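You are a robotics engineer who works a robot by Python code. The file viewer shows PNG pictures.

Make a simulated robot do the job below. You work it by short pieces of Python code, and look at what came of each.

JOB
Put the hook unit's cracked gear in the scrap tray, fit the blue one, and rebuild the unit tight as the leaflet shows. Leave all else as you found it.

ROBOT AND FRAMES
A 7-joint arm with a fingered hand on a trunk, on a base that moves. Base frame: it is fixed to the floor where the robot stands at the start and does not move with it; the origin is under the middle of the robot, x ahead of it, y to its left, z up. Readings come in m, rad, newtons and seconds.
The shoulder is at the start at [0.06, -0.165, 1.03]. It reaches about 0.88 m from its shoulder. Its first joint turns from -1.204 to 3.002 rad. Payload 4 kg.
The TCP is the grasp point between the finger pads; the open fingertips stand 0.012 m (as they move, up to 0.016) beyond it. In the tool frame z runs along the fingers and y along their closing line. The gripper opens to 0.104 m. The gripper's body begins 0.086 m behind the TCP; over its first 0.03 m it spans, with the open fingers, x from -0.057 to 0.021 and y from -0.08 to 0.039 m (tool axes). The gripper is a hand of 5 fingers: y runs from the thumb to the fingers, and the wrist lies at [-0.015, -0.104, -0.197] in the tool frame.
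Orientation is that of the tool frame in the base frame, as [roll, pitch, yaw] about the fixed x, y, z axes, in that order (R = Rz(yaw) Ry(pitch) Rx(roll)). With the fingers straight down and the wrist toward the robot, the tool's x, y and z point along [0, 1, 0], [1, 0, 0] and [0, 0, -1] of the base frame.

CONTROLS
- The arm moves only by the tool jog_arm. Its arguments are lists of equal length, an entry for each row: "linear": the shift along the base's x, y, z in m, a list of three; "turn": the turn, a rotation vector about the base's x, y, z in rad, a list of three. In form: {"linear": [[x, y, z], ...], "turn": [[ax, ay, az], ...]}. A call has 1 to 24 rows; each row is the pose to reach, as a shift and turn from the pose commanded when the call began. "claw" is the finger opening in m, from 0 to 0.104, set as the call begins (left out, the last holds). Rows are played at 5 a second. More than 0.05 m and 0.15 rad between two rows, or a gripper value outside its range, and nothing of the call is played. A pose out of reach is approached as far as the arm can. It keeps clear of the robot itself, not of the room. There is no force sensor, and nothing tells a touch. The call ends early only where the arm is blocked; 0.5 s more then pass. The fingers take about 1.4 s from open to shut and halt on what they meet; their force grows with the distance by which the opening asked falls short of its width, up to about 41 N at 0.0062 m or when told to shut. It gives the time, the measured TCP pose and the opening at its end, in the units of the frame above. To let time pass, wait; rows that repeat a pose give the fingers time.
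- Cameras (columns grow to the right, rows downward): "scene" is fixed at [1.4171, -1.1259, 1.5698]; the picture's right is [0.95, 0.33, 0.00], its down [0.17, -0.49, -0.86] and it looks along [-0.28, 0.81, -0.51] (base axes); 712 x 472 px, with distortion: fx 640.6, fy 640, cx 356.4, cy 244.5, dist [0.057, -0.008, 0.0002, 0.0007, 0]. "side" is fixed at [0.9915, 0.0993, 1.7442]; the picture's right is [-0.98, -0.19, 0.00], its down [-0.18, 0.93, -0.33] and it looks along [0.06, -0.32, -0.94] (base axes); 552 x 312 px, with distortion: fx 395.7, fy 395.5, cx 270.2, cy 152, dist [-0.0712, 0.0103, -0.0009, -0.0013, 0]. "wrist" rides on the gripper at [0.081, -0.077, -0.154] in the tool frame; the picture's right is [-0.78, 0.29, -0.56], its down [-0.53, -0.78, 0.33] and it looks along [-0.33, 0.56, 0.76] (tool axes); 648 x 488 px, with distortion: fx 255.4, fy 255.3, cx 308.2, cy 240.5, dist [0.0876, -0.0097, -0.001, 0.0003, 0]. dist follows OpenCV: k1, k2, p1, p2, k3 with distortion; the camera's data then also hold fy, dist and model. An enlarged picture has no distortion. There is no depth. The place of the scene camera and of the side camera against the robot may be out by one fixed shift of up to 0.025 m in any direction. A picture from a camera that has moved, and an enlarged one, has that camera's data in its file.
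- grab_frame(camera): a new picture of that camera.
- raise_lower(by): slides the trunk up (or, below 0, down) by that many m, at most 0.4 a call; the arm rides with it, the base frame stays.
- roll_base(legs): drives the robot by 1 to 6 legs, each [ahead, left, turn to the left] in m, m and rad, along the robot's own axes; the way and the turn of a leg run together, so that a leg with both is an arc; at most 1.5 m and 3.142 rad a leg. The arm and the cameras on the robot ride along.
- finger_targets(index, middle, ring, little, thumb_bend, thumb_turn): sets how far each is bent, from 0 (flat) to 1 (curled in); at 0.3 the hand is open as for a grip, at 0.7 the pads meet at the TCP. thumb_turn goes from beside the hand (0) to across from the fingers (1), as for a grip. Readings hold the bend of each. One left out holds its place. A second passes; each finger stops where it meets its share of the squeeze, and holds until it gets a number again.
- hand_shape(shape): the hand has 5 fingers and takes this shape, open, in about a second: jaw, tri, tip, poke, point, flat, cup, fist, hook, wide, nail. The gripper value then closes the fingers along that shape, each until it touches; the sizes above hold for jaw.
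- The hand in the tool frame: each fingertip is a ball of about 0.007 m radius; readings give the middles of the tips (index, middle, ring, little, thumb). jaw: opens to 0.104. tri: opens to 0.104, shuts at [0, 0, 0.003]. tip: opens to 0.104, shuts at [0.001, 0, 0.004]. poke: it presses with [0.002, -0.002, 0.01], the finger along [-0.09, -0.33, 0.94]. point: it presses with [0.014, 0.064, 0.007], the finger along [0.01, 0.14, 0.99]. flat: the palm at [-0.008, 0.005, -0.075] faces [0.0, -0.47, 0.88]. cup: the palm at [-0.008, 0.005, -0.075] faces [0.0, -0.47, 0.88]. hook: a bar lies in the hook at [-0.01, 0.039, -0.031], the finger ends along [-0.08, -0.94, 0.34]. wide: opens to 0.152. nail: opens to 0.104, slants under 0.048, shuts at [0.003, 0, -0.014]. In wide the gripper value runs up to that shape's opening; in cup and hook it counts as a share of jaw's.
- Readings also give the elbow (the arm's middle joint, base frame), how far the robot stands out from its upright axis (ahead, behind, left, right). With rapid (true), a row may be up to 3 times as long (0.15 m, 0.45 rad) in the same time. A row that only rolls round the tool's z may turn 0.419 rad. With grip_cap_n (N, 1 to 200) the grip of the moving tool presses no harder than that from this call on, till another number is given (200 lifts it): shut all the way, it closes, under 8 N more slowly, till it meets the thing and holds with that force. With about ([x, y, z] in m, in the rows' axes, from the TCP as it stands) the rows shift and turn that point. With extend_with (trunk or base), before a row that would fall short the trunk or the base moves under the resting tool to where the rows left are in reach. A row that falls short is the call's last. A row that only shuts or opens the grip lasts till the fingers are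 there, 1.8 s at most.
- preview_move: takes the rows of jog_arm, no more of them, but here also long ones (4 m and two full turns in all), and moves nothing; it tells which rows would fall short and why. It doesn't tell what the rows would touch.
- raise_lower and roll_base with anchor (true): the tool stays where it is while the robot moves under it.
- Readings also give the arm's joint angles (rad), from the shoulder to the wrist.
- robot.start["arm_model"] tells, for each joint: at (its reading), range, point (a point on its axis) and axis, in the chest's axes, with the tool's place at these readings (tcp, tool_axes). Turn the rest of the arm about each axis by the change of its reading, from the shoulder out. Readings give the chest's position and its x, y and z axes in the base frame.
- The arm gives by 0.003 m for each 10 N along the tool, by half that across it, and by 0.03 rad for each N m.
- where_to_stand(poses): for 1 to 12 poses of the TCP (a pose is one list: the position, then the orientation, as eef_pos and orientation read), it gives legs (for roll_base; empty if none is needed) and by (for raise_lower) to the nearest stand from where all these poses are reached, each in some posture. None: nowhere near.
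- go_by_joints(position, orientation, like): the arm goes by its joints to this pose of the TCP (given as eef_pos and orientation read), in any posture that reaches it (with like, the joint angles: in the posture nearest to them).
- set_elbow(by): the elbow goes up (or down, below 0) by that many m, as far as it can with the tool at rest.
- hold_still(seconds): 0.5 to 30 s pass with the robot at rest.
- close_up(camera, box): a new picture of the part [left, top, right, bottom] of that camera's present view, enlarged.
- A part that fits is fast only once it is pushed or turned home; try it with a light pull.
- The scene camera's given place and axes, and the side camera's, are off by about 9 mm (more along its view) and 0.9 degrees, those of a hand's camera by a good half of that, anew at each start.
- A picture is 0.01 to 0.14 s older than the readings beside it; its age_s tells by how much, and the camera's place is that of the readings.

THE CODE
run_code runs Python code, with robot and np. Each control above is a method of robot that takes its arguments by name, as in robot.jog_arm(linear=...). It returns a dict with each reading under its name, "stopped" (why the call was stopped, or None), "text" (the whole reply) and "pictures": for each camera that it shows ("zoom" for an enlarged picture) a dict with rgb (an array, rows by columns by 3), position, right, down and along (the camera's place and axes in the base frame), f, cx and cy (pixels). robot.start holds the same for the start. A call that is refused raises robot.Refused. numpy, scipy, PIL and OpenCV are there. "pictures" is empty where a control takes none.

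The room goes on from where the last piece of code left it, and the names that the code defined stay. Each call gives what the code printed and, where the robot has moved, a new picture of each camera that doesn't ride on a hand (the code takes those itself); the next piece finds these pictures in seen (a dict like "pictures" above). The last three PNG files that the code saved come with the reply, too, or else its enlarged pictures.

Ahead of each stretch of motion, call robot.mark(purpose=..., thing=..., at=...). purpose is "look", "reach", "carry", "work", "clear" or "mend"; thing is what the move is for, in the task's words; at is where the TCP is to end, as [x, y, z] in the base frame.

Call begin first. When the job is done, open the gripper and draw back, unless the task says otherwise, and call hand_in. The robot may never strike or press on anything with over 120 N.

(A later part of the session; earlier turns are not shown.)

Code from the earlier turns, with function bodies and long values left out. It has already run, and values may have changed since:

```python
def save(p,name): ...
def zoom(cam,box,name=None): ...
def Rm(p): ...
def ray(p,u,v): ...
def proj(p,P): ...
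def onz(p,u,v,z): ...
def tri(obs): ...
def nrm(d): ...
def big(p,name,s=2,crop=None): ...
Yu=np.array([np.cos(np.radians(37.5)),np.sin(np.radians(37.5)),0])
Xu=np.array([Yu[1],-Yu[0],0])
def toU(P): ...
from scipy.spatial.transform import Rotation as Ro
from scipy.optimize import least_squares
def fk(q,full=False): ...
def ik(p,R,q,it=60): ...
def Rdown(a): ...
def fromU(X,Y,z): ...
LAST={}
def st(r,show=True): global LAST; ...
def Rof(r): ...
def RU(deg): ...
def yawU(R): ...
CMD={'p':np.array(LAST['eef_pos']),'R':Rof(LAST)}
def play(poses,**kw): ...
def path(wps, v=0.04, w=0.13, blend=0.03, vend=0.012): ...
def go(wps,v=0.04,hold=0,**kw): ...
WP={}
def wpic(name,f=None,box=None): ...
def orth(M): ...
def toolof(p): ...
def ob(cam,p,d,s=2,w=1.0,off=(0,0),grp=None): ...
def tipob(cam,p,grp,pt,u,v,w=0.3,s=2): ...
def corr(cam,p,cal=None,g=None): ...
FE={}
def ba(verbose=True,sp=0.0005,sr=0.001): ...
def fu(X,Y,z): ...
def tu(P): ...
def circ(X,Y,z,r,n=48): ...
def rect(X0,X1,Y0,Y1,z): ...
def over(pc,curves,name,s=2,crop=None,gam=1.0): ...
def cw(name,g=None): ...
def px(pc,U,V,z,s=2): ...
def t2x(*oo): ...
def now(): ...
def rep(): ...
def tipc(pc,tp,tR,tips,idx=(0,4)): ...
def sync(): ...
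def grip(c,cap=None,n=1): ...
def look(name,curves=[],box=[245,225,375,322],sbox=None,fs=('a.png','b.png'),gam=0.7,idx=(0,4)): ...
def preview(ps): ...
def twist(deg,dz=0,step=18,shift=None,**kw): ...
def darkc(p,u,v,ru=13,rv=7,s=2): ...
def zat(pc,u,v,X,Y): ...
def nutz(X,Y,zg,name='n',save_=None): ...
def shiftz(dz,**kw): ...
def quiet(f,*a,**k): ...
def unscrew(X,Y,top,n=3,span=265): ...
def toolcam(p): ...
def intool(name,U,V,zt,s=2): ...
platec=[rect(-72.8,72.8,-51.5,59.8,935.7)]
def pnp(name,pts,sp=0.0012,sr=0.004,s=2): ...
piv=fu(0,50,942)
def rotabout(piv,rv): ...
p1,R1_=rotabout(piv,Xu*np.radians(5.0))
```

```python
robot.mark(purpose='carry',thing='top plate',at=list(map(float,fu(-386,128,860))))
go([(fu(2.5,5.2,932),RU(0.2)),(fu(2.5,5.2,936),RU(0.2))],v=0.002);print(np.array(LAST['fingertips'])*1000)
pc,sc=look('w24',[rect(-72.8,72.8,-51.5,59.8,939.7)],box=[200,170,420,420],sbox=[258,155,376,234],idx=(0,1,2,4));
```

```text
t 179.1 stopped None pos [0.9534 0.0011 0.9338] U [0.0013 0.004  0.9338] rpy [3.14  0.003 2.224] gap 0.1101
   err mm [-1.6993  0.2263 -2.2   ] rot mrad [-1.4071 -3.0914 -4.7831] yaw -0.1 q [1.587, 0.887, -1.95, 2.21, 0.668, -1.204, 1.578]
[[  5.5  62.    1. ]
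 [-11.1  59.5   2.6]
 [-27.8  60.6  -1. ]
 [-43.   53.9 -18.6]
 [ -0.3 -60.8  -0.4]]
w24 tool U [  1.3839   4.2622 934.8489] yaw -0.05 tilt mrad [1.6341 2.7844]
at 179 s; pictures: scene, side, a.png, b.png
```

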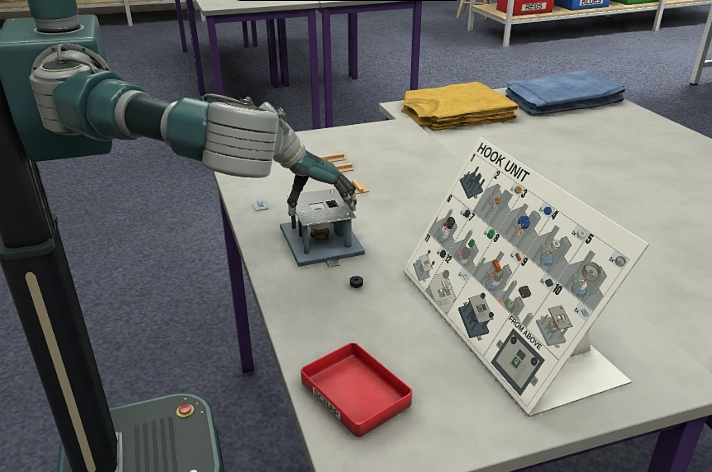

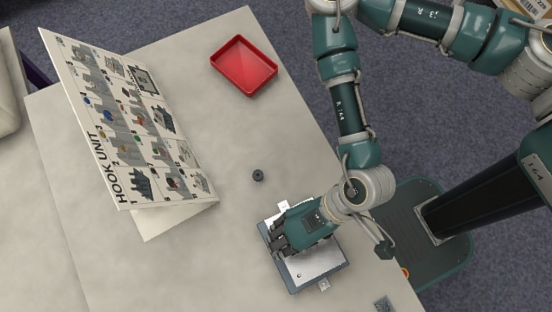

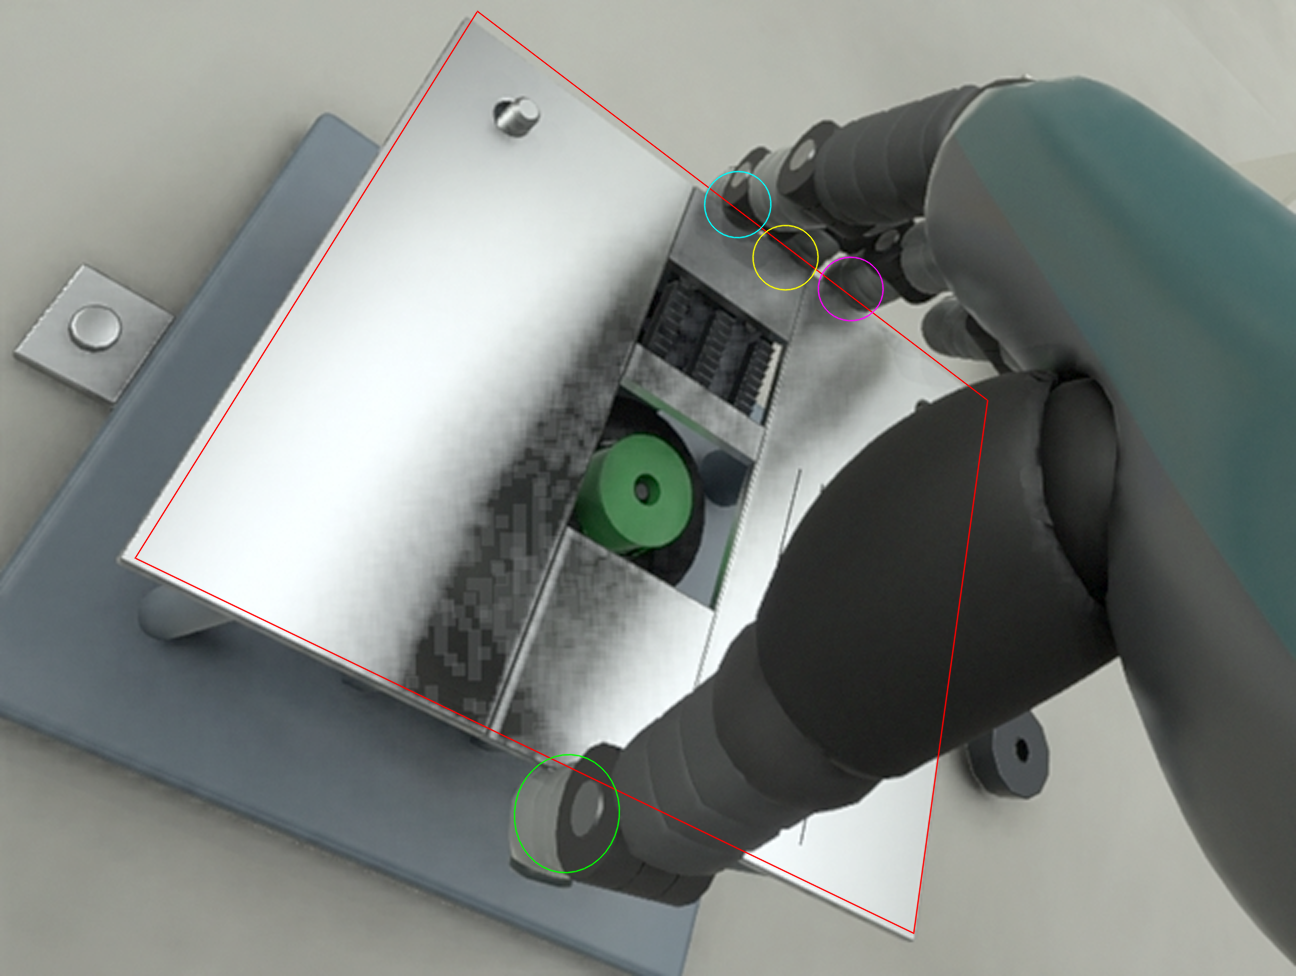

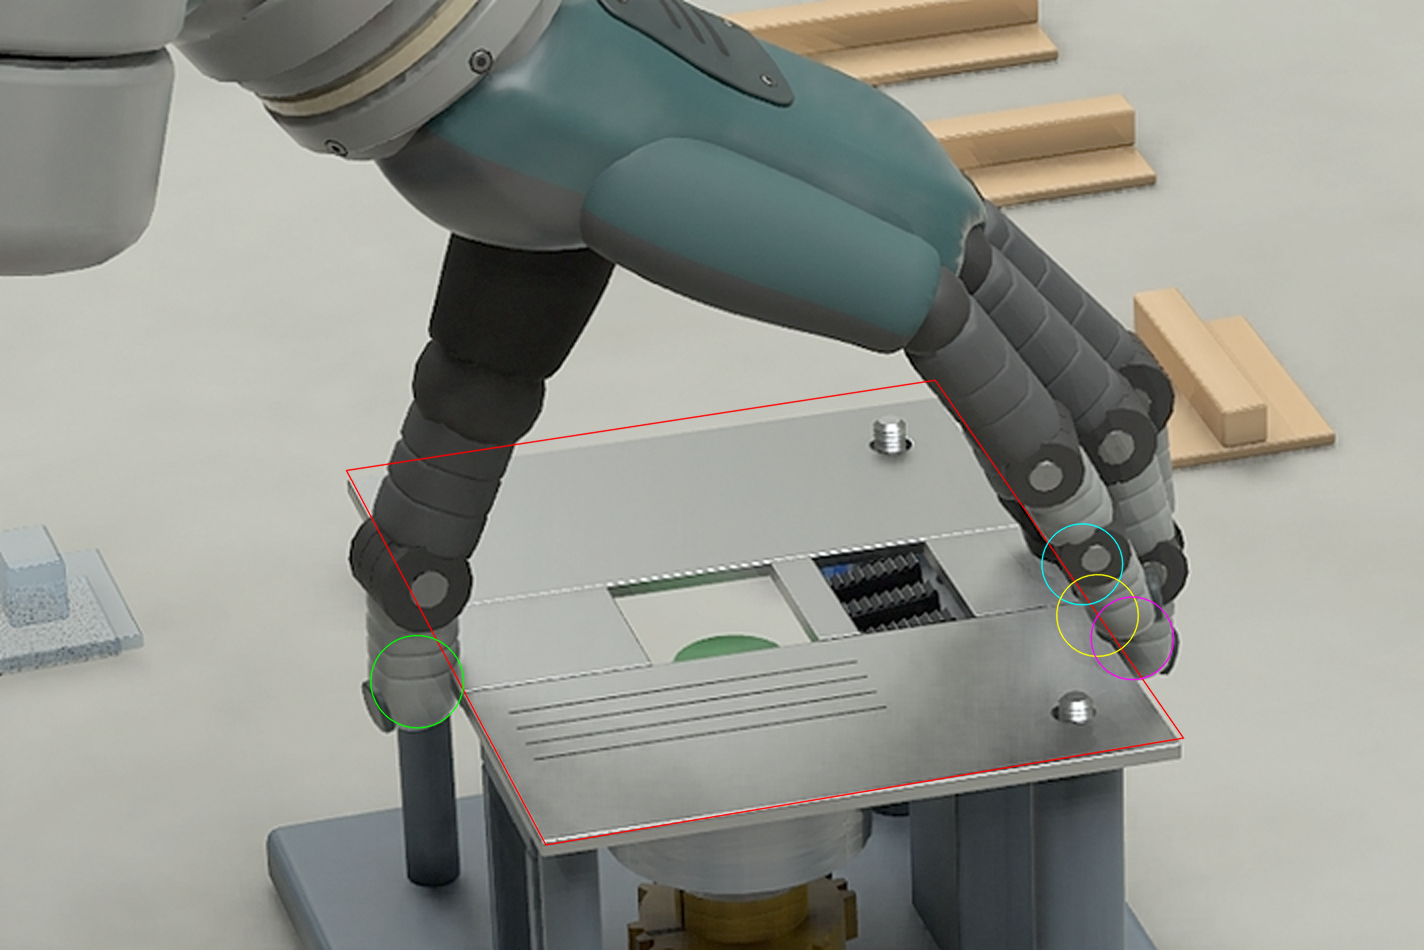

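```python
go([(fu(2.7,5.4,943),RU(0.2))],v=0.002);print(np.array(LAST['fingertips'])*1000)
pc,sc=look('w25',[rect(-72.8,72.8,-51.5,59.8,946.7)],box=[200,170,420,420],sbox=[258,155,376,234],idx=(0,1,2,4));
```

```text
t 180.4 stopped None pos [0.9541 0.0023 0.9402] U [0.0008 0.0053 0.9402] rpy [ 3.14  -0.001  2.225] gap 0.1092
   err mm [-1.2797  1.4632 -2.8   ] rot mrad [ 1.7639 -0.652  -3.7863] yaw -0.0 q [1.602, 0.89, -1.937, 2.215, 0.695, -1.21, 1.564]
[[  7.5  61.5   1.7]
 [-11.1  59.5   2.6]
 [-27.8  60.6  -1. ]
 [-43.   53.9 -18.6]
 [ -0.9 -61.6  -0.1]]
w25 tool U [  1.1144   5.3267 942.0757] yaw 0.14 tilt mrad [-1.8042  1.558 ]
at 180 s; pictures: scene, side, a.png, b.png
```

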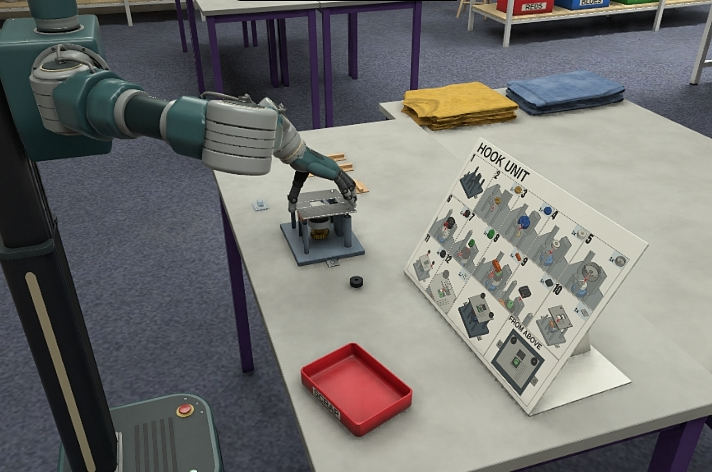

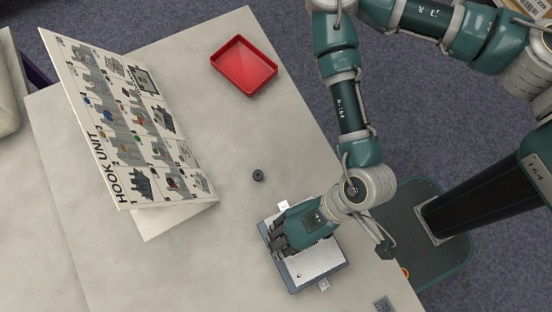

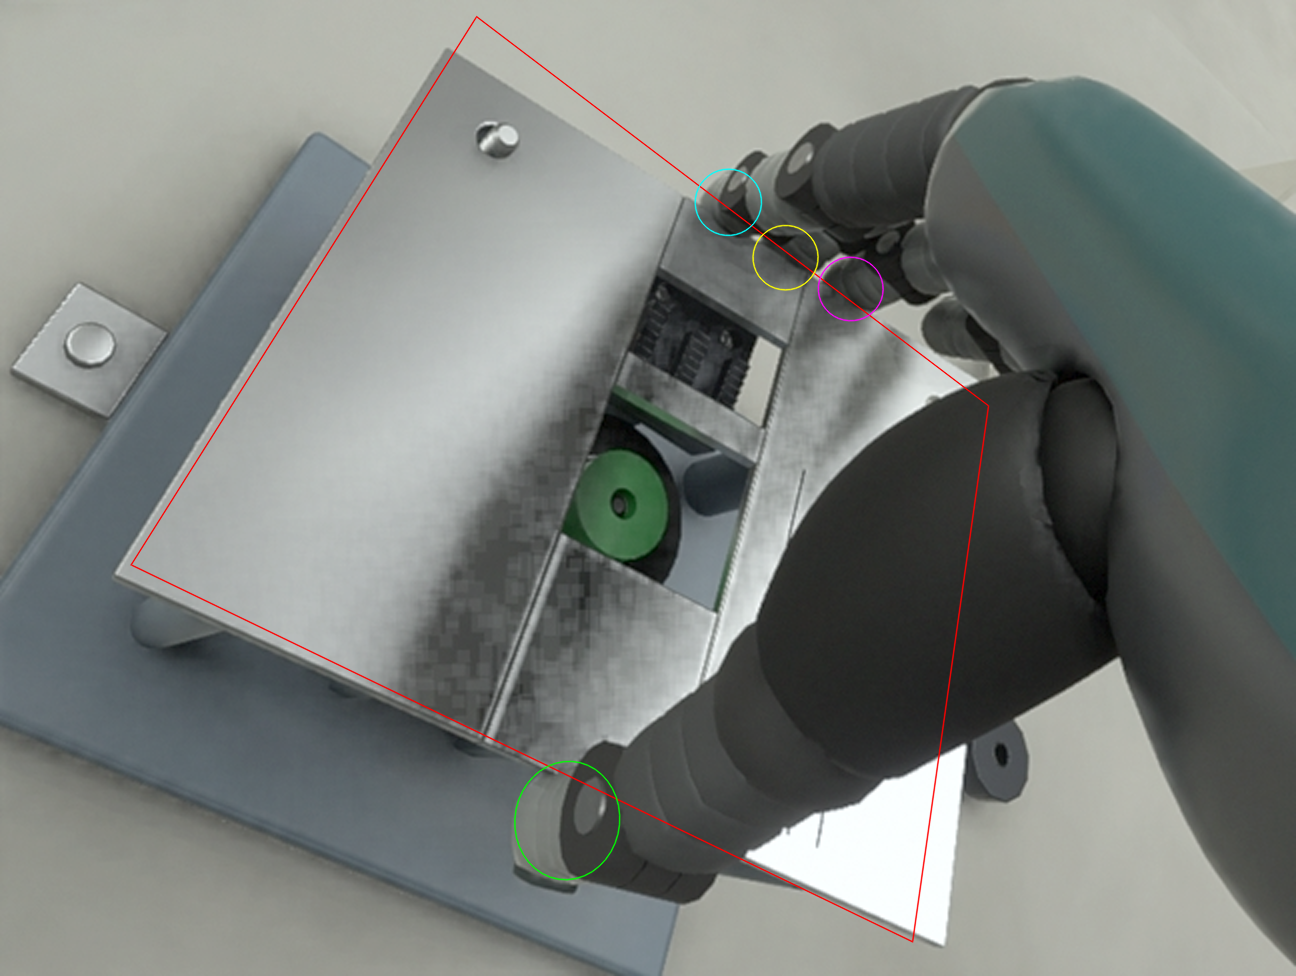

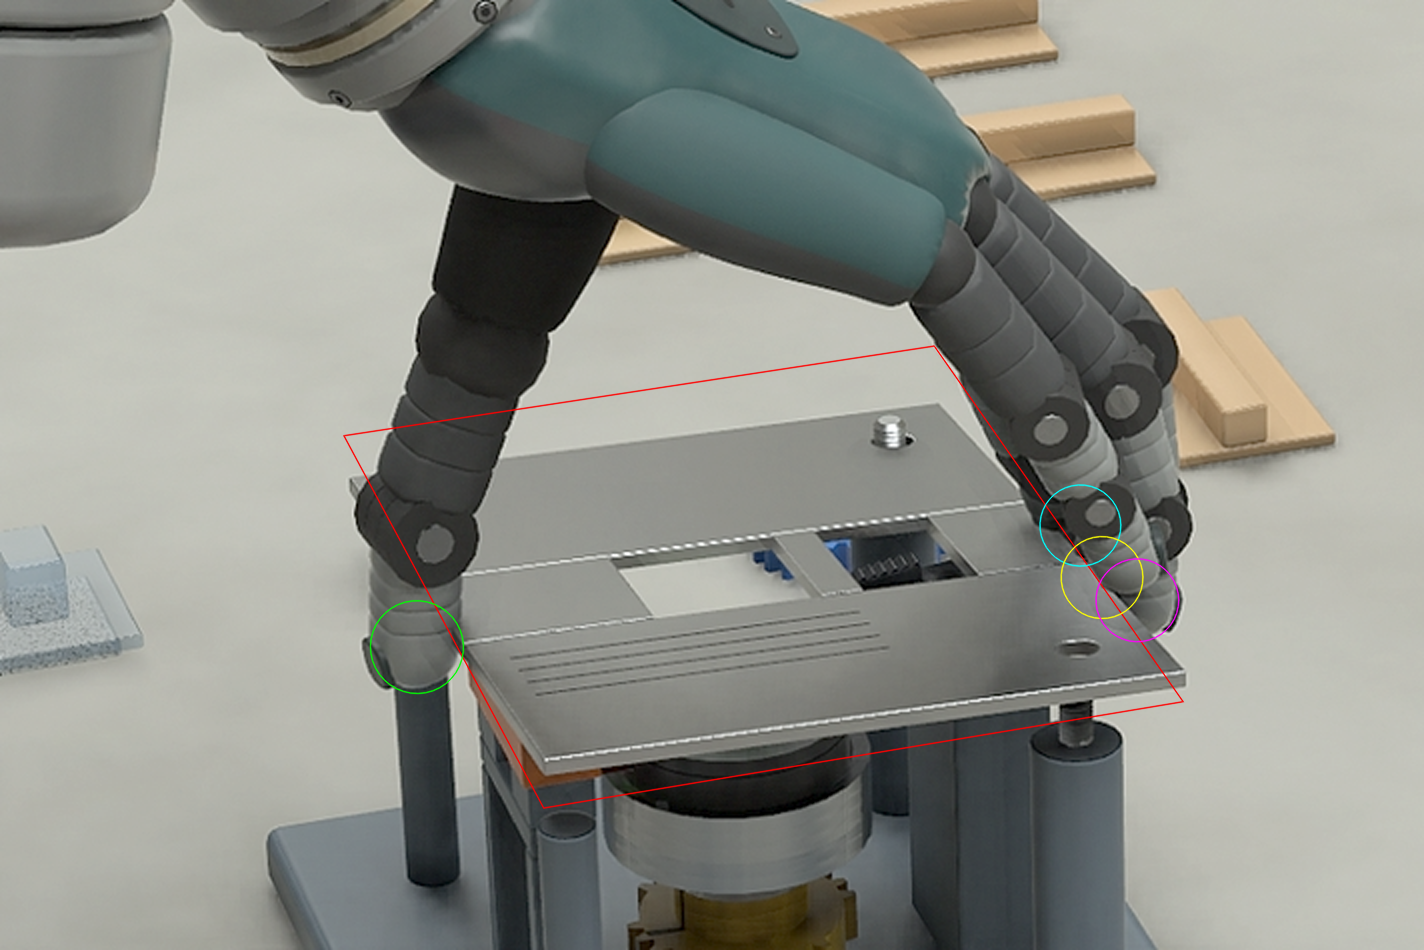

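```python
robot.mark(purpose='mend',thing='top plate',at=list(map(float,fu(-7,4.1,930.6))))
go([(fu(2.5,4.8,937),RU(0.2)),(fu(2.5,4.4,932),RU(0.2))],v=0.003);print(np.array(LAST['fingertips'])*1000,LAST['bend'])
pc,sc=look('w26',platec,box=[200,170,420,420],sbox=[258,155,376,234],idx=(0,1,2,4));
```

```text
t 181.5 stopped None pos [0.9546 0.0021 0.9334] U [0.0012 0.0056 0.9334] rpy [ 3.135 -0.002  2.223] gap 0.11
   err mm [0.1354 1.7133 1.4   ] rot mrad [ 5.6025 -4.0094 -5.792 ] yaw -0.1 q [1.587, 0.881, -1.958, 2.208, 0.656, -1.197, 1.59]
[[  5.3  62.    2.2]
 [-11.1  59.5   2.6]
 [-28.5  60.1  -0.5]
 [-43.   53.9 -18.6]
 [ -0.9 -61.6  -0.1]] [0.28, 0.29, 0.29, 0.35, 0.38, 0.97]
w26 tool U [  0.4026   4.4379 934.1384] yaw -0.02 tilt mrad [-1.2322  6.8994]
at 182 s; pictures: scene, side, a.png, b.png
```

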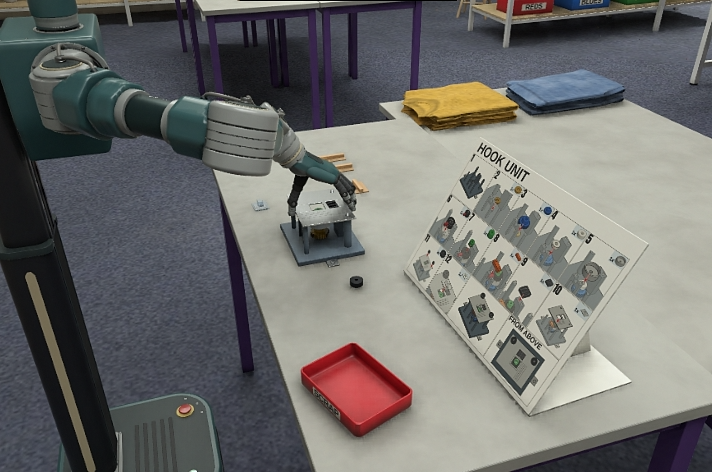

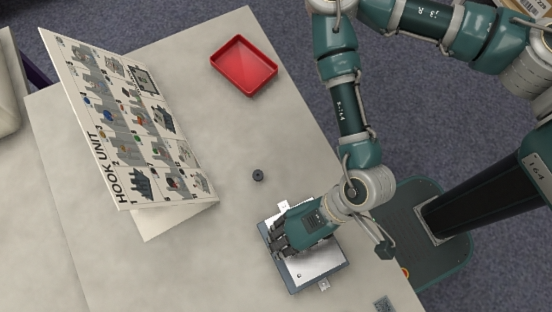

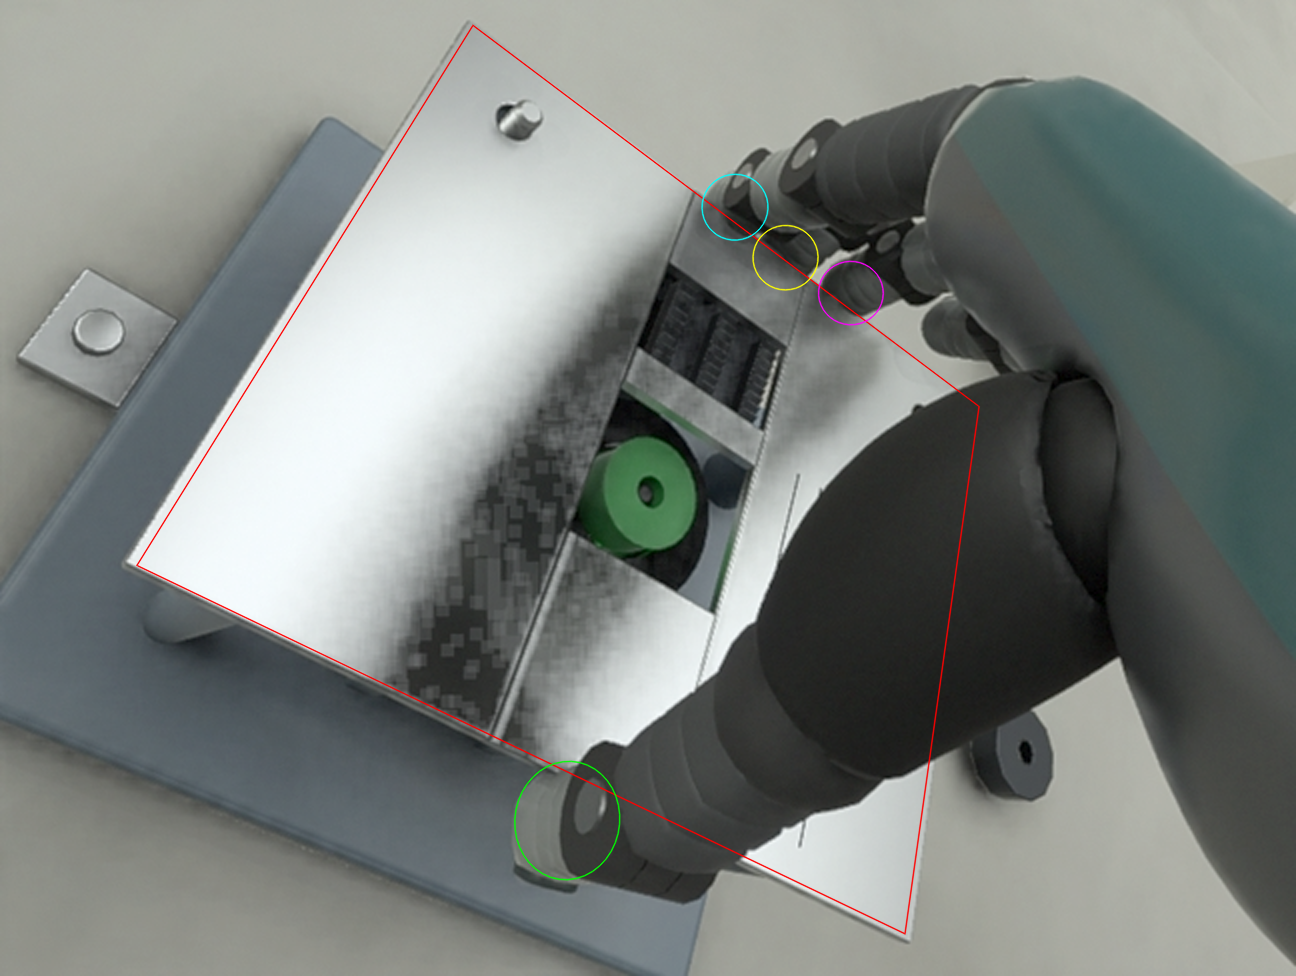

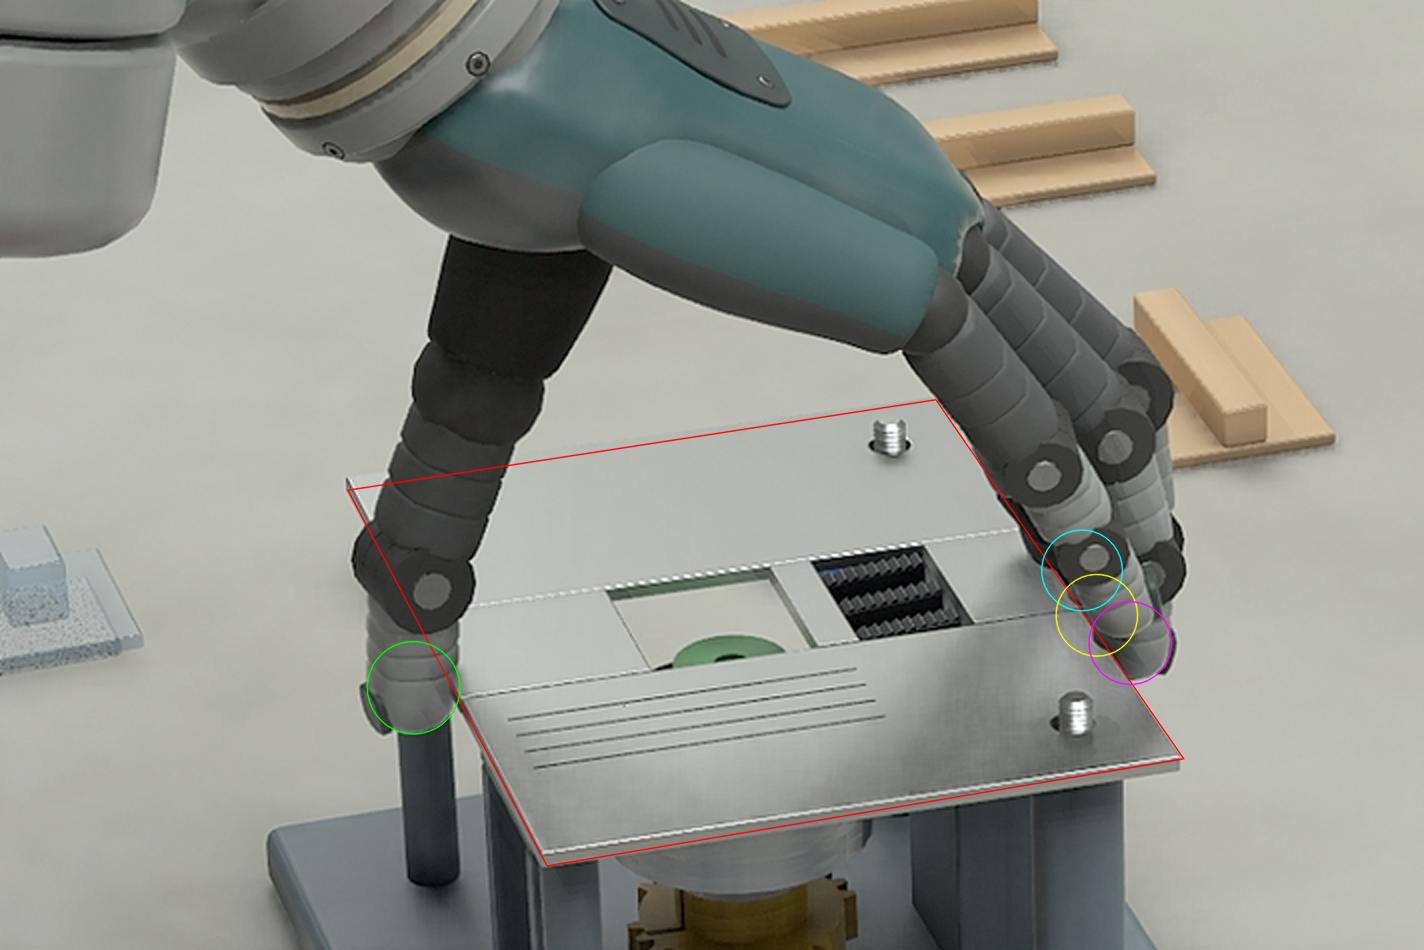

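```python
grip(0.128,cap=25)
go([(fu(-6.6,4.3,929.6),RU(8.5))],v=0.008)
r=st(robot.finger_targets(middle=0.42,ring=0.42,thumb_bend=0.47));print(np.array(r['fingertips'])*1000,r['bend'])
pc,sc=look('w27',platec,box=[200,170,420,420],sbox=[258,155,376,234],idx=(0,1,2,4));
```

```text
t 182.9 stopped None pos [0.9524 0.0002 0.931 ] U [0.0014 0.0026 0.931 ] rpy [-3.141  0.     2.223] gap 0.1279
   err mm [-2.0646 -0.1867 -1.    ] rot mrad [-0.3611  0.47   -5.7855] yaw -0.1 q [1.585, 0.881, -1.96, 2.206, 0.66, -1.197, 1.587]
   tips [  5.5  71.8  -4.8 -10.8  70.8  -3.  -27.8  70.6  -7.7 -43.1  67.9 -27.    0.1 -70.4  -4.8]
t 183.8 stopped None pos [0.9473 0.0089 0.9284] U [-0.0086  0.0039  0.9284] rpy [-3.139  0.001  2.37 ] gap 0.1288
   err mm [-1.5456  1.3546 -1.2   ] rot mrad [-2.5577  1.0863 -3.6491] yaw 8.3 q [1.59, 0.892, -1.97, 2.194, 0.67, -1.086, 1.454]
t 185.2 stopped None pos [0.9471 0.009  0.9277] U [-0.0088  0.0038  0.9277] rpy [-3.139 -0.001  2.369] gap 0.1182
[[  5.5  71.8  -4.8]
 [-11.1  54.    2.5]
 [-28.3  54.5  -1.5]
 [-43.1  67.9 -27. ]
 [-10.5 -61.9  -1.6]] [0.24, 0.34, 0.34, 0.16, 0.2, 1.0]
w27 tool U [ -8.3846   1.3691 929.1636] yaw 8.31 tilt mrad [-1.703 -2.485]
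at 185 s; pictures: scene, side, a.png, b.png
```

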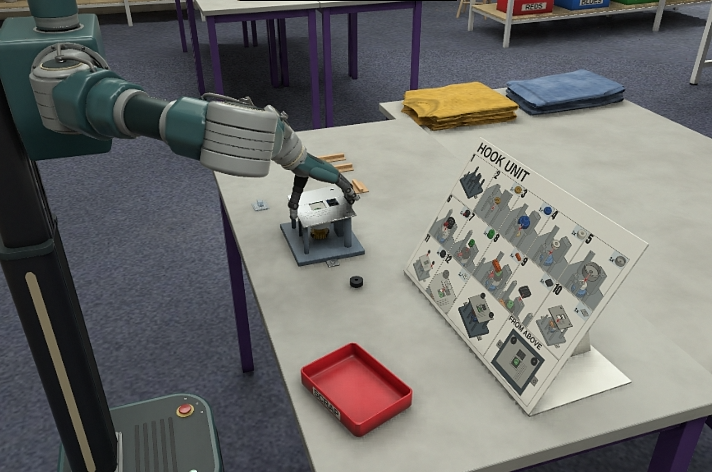

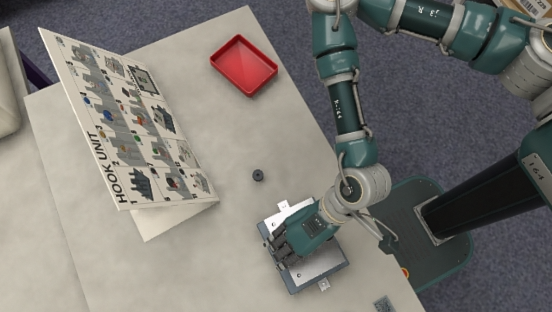

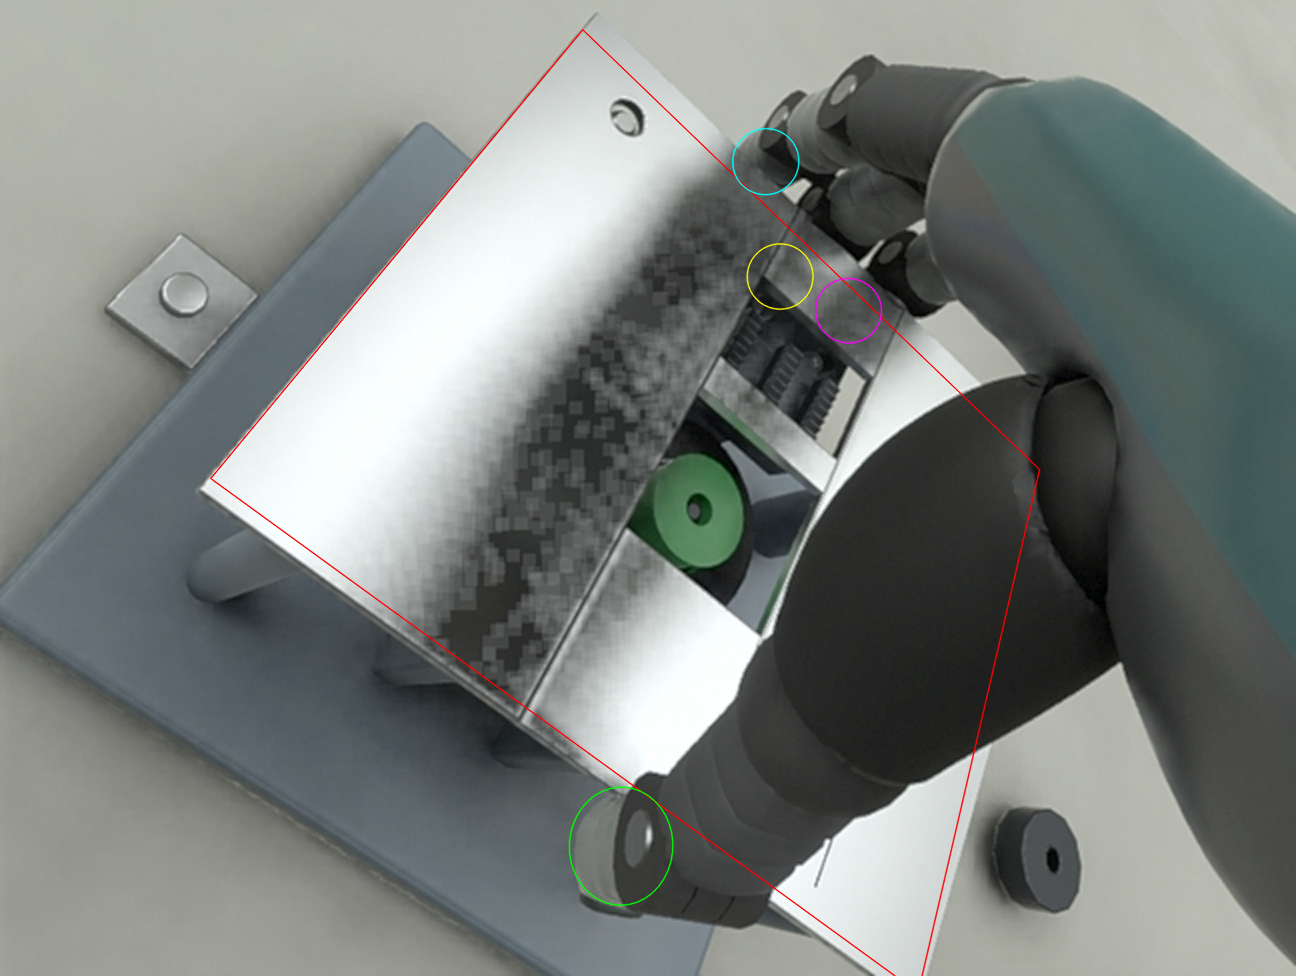

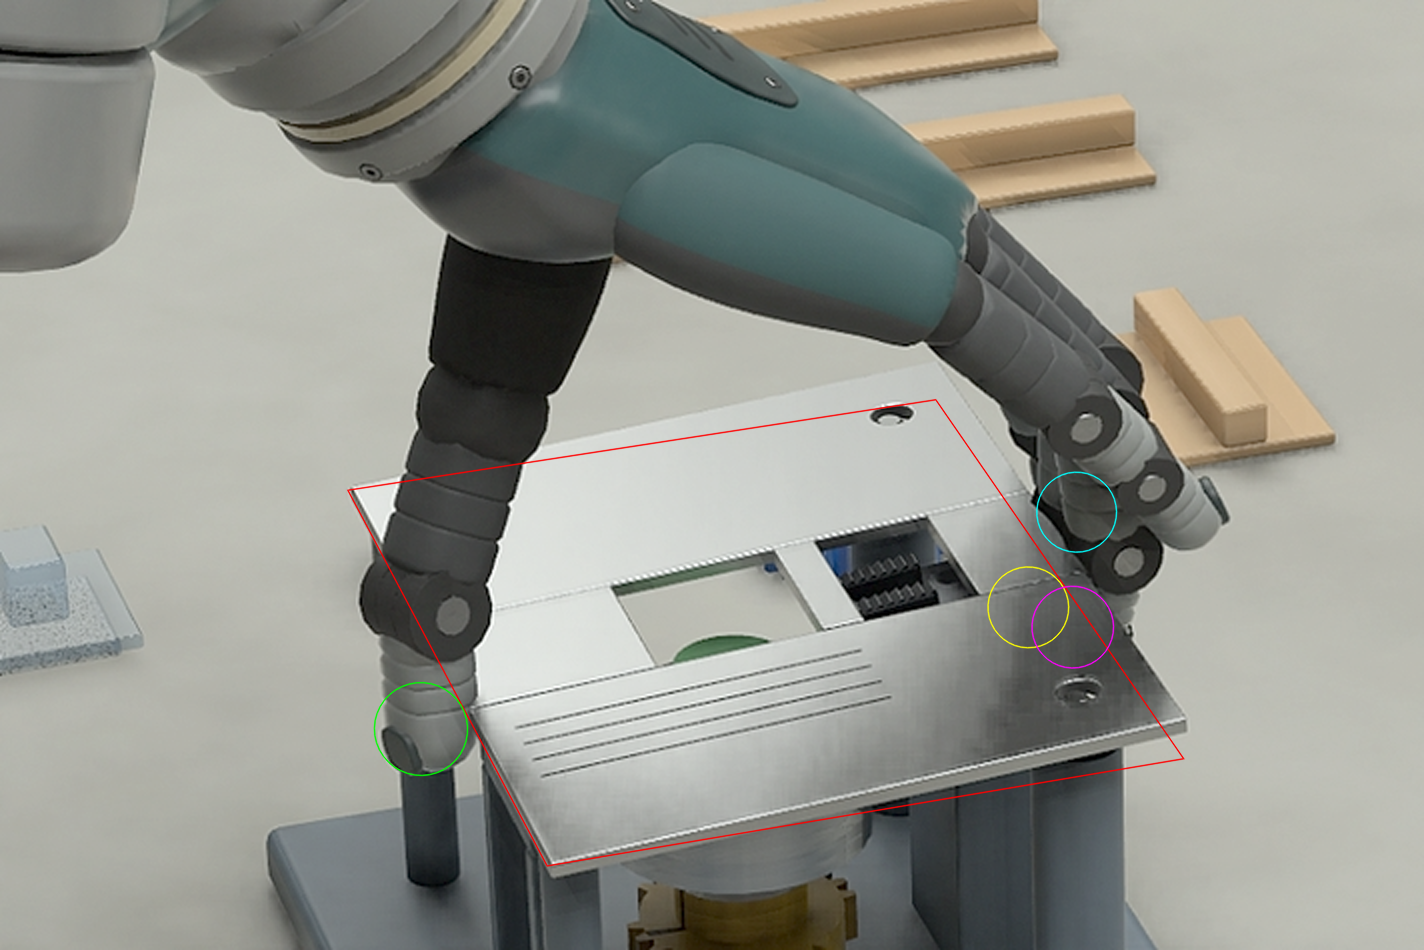

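```python
robot.mark(purpose='carry',thing='top plate',at=list(map(float,fu(-388,128,860))))
p1,R1_=rotabout(fu(0,46,941),-Xu*np.radians(3.9))
go([(p1+[0,0,0.004],R1_,0.004),(p1+[0,0,0.012],R1_,0.004)],v=0.004);print(np.array(LAST['fingertips'])*1000,LAST['bend'])
pc,sc=look('w28',[rect(-72.8,72.8,-51.5,59.8,954.5)],box=[200,160,430,430],sbox=[258,155,376,234],idx=(0,1,2,4));
```

```text
t 186.5 stopped None pos [0.9473 0.0094 0.9418] U [-0.009   0.0042  0.9418] rpy [-3.073 -0.014  2.367] gap 0.1177
   err mm [-1.007   2.2679 -2.6626] rot mrad [ 1.8408  3.7148 -6.294 ] yaw 8.2 q [1.639, 0.892, -1.948, 2.171, 0.826, -1.087, 1.377]
[[  5.5  71.8  -4.8]
 [-11.1  54.    2.5]
 [-29.5  53.5  -0.5]
 [-43.1  67.9 -27. ]
 [-10.9 -61.3  -1.8]] [0.24, 0.35, 0.35, 0.16, 0.38, 1.0]
w28 tool U [ -8.9481   1.6435 943.7743] yaw 8.28 tilt mrad [ -5.0797 -70.9637]
at 187 s; pictures: scene, side, a.png, b.png
```

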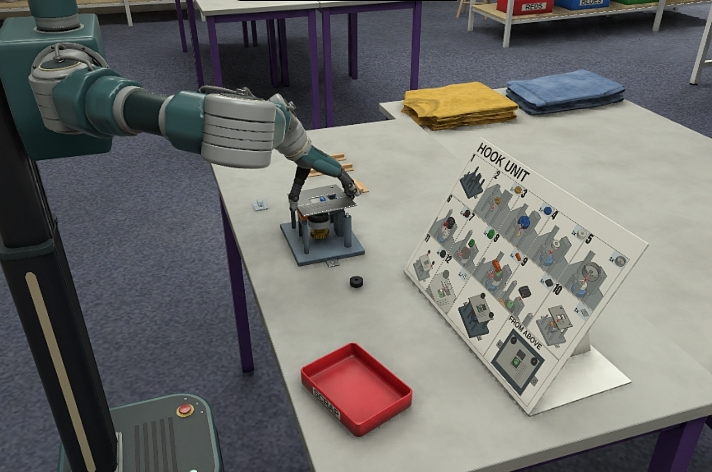

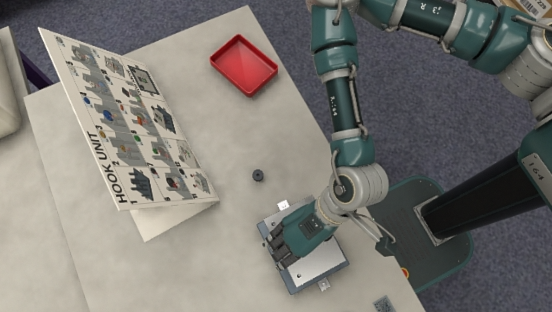

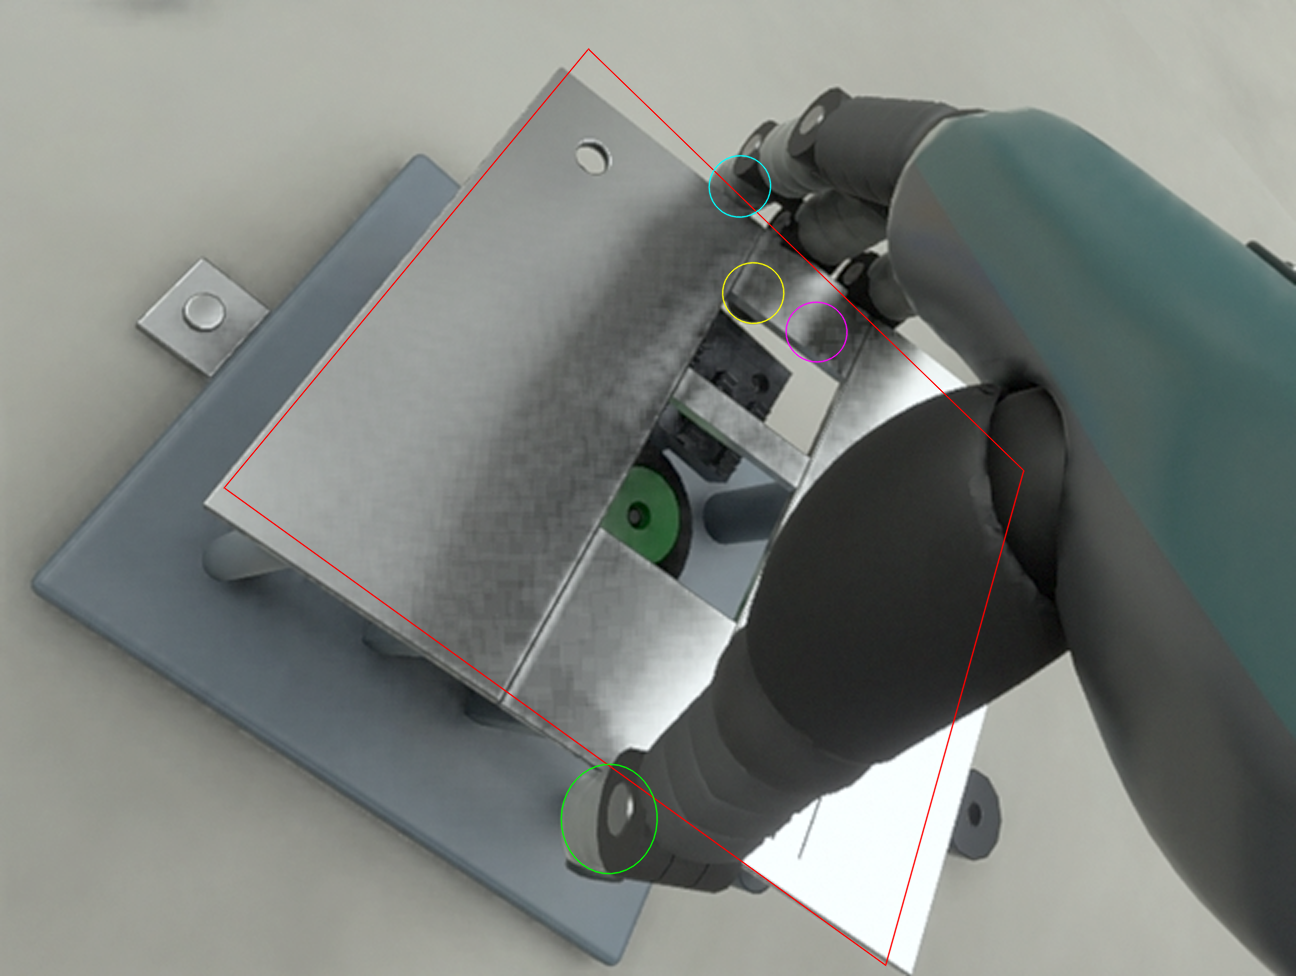

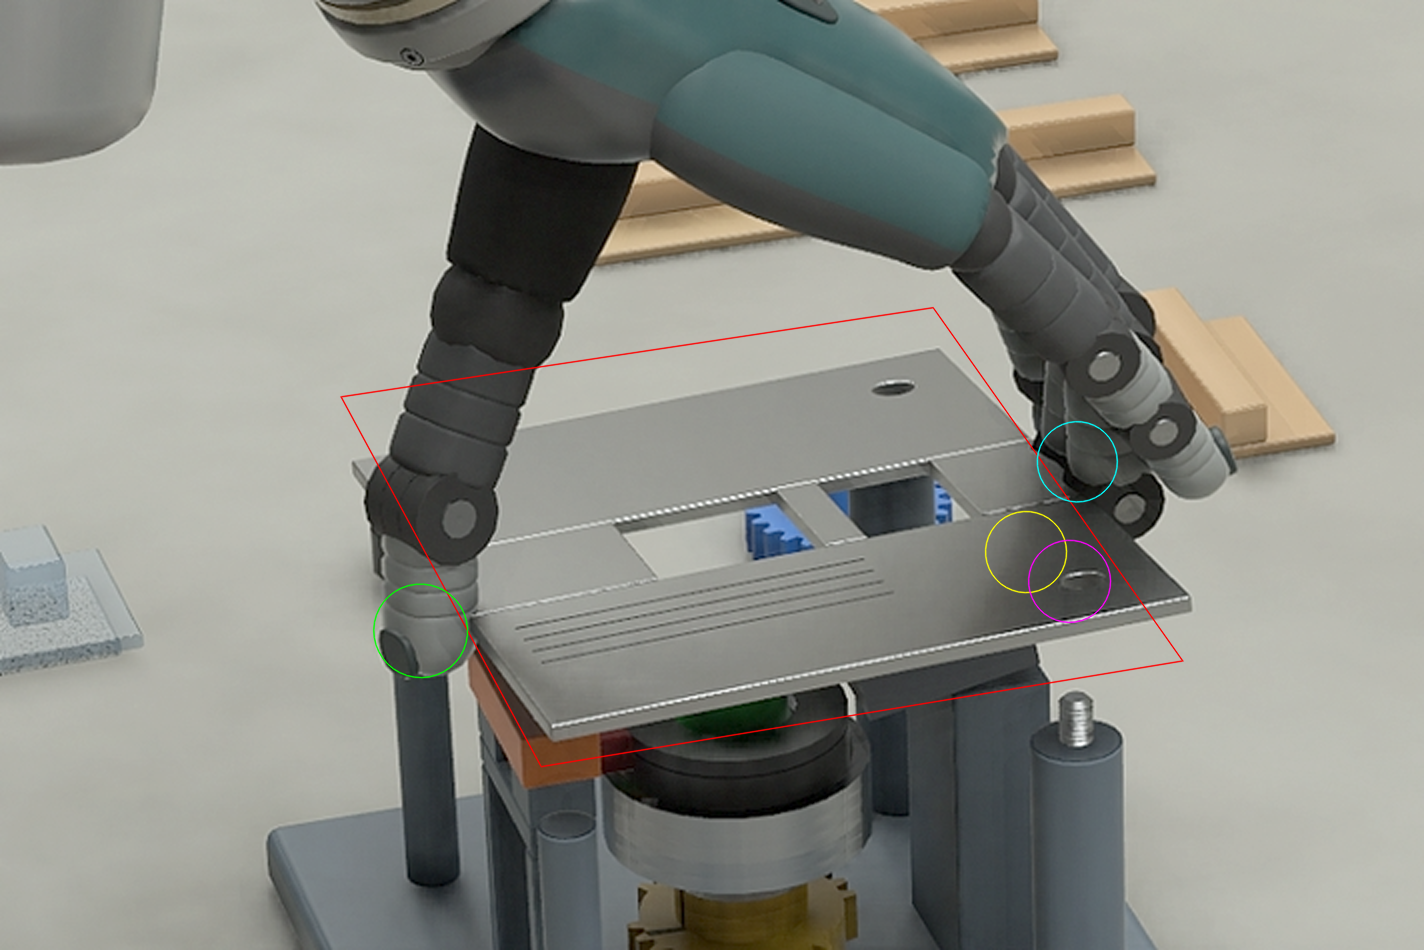

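```python
PL=dict(FL=(-72.8,-51.5,0),FR=(72.8,-51.5,0),BL=(-72.8,59.8,0),BR=(72.8,59.8,0),hL=(-56,46.2,0),hR=(56,46.2,0),sLb=(-16.2,59.8,0),sRb=(16.2,59.8,0),sLf=(-16.2,-51.5,0),sRf=(16.2,-51.5,0))
UM=np.array([Xu,Yu,[0,0,1.]]).T
def fitbody(model,obs,x0,free=None):
    def P(x,k): return fu(*(Ro.from_rotvec(x[3:]).as_matrix()@np.array(model[k],float)+x[:3]))
    def f(x):
        r=[]
        for pc,d in obs:
            for k,(U,V) in d.items(): r+=list(proj(pc,P(x,k))[0]-[(U+.5)/2-.5,(V+.5)/2-.5])
        return np.array(r)
    s=least_squares(f,np.array(x0,float),x_scale=[1,1,1,.02,.02,.02]);x=s.x
    print('body pos',x[:3],'rot deg',np.degrees(x[3:]),'rms',np.sqrt(np.mean(s.fun**2)).round(2),'max',np.abs(s.fun).max().round(1))
    return x[:3],Ro.from_rotvec(x[3:]).as_matrix()
tp,tR,pc=pnp('w28',[(FE['boltL'],204,312)],sr=0.002)
sc=corr('s',WP['w28s'])
pp,pR=fitbody(PL,[(pc,dict(BL=(563,68),FL=(205,503),hL=(594,156),sLf=(503,702),sRb=(876,322))),(sc,dict(BL=(938,349),FL=(353,461),FR=(555,727),BR=(1190,598),hL=(893,387),hR=(1082,579)))],[0,0,950,0,0,0])
for k in PL: print(k,pR@np.array(PL[k])+pp)
print([tu(tp+tR@np.array(t)) for t in LAST['fingertips']])
```

```text
pnp w28 tool U [ -8.5469   3.5176 944.3416] yaw 8.25 tilt [ -5.2 -70.5] vs cmd [-1.9469 -0.1036 -0.1211] res [ 0.2 -0.2]
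body pos [ -0.2686   1.5478 953.5032] rot deg [ 2.1696 -7.627   0.5831] rms 1.04 max 3.2
FL [-71.7689 -50.4679 941.9203]
FR [ 72.5356 -49.3574 961.268 ]
BL [-73.178   60.7466 946.0461]
BR [ 71.1265  61.8572 965.3938]
hL [-56.3553  47.2852 947.7744]
hR [ 54.6482  48.1395 962.6572]
sLb [-17.0816  61.1784 953.5672]
sRb [ 15.0301  61.4255 957.8726]
sLf [-15.6725 -50.0362 949.4415]
sRf [ 16.4392 -49.7891 953.7469]
[array([-24.2436,  73.96  , 944.2549]), array([ -5.3043,  58.2359, 937.9503]), array([ 12.993 ,  60.5747, 940.698 ]), array([ 24.528 ,  78.5974, 965.9307]), array([ 11.0251, -55.3238, 950.2046])]
at 187 s; pictures: none, as the robot has not moved
```

```python
def body_in_tool(pp,pR,tp,tR): return tR.T@(fu(*pp)-tp)*1000, tR.T@UM@pR
b0=body_in_tool(pp,pR,tp,tR);print(b0[0],np.degrees(Ro.from_matrix(b0[1]).as_euler('xyz')))
rv=UM@Ro.from_matrix(pR.T).as_rotvec()
p1,R1_=rotabout(fu(*pp),rv)
go([(p1+[0,0,0.004],R1_)],v=0.012);print(np.array(LAST['fingertips'])*1000,LAST['bend'])
pc,sc=look('w29',[rect(-72.8,72.8,-54,57.3,957.5)],box=[200,160,430,430],sbox=[258,155,376,234],idx=(0,1,2,4));
```

```text
[-7.7732 -3.7624 -9.0425] [-173.7761    7.9435 -171.6678]
t 187.4 stopped None pos [0.9475 0.0099 0.9477] U [-0.0093  0.0047  0.9477] rpy [-3.056 -0.146  2.358] gap 0.1177
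   err mm [ 0.0839  2.0282 -1.6083] rot mrad [-0.5663 -1.1234 -3.7047] yaw 8.3 q [1.662, 0.96, -1.946, 2.159, 0.92, -0.953, 1.34]
[[  5.5  71.8  -4.8]
 [-11.1  54.    2.5]
 [-29.5  53.5  -0.5]
 [-43.1  67.9 -27. ]
 [-10.9 -61.3  -1.8]] [0.24, 0.35, 0.35, 0.16, 0.38, 1.0]
w29 tool U [ -9.3227   3.2586 949.5298] yaw 8.4 tilt mrad [-132.1029 -103.335 ]
at 187 s; pictures: scene, side, a.png, b.png
```

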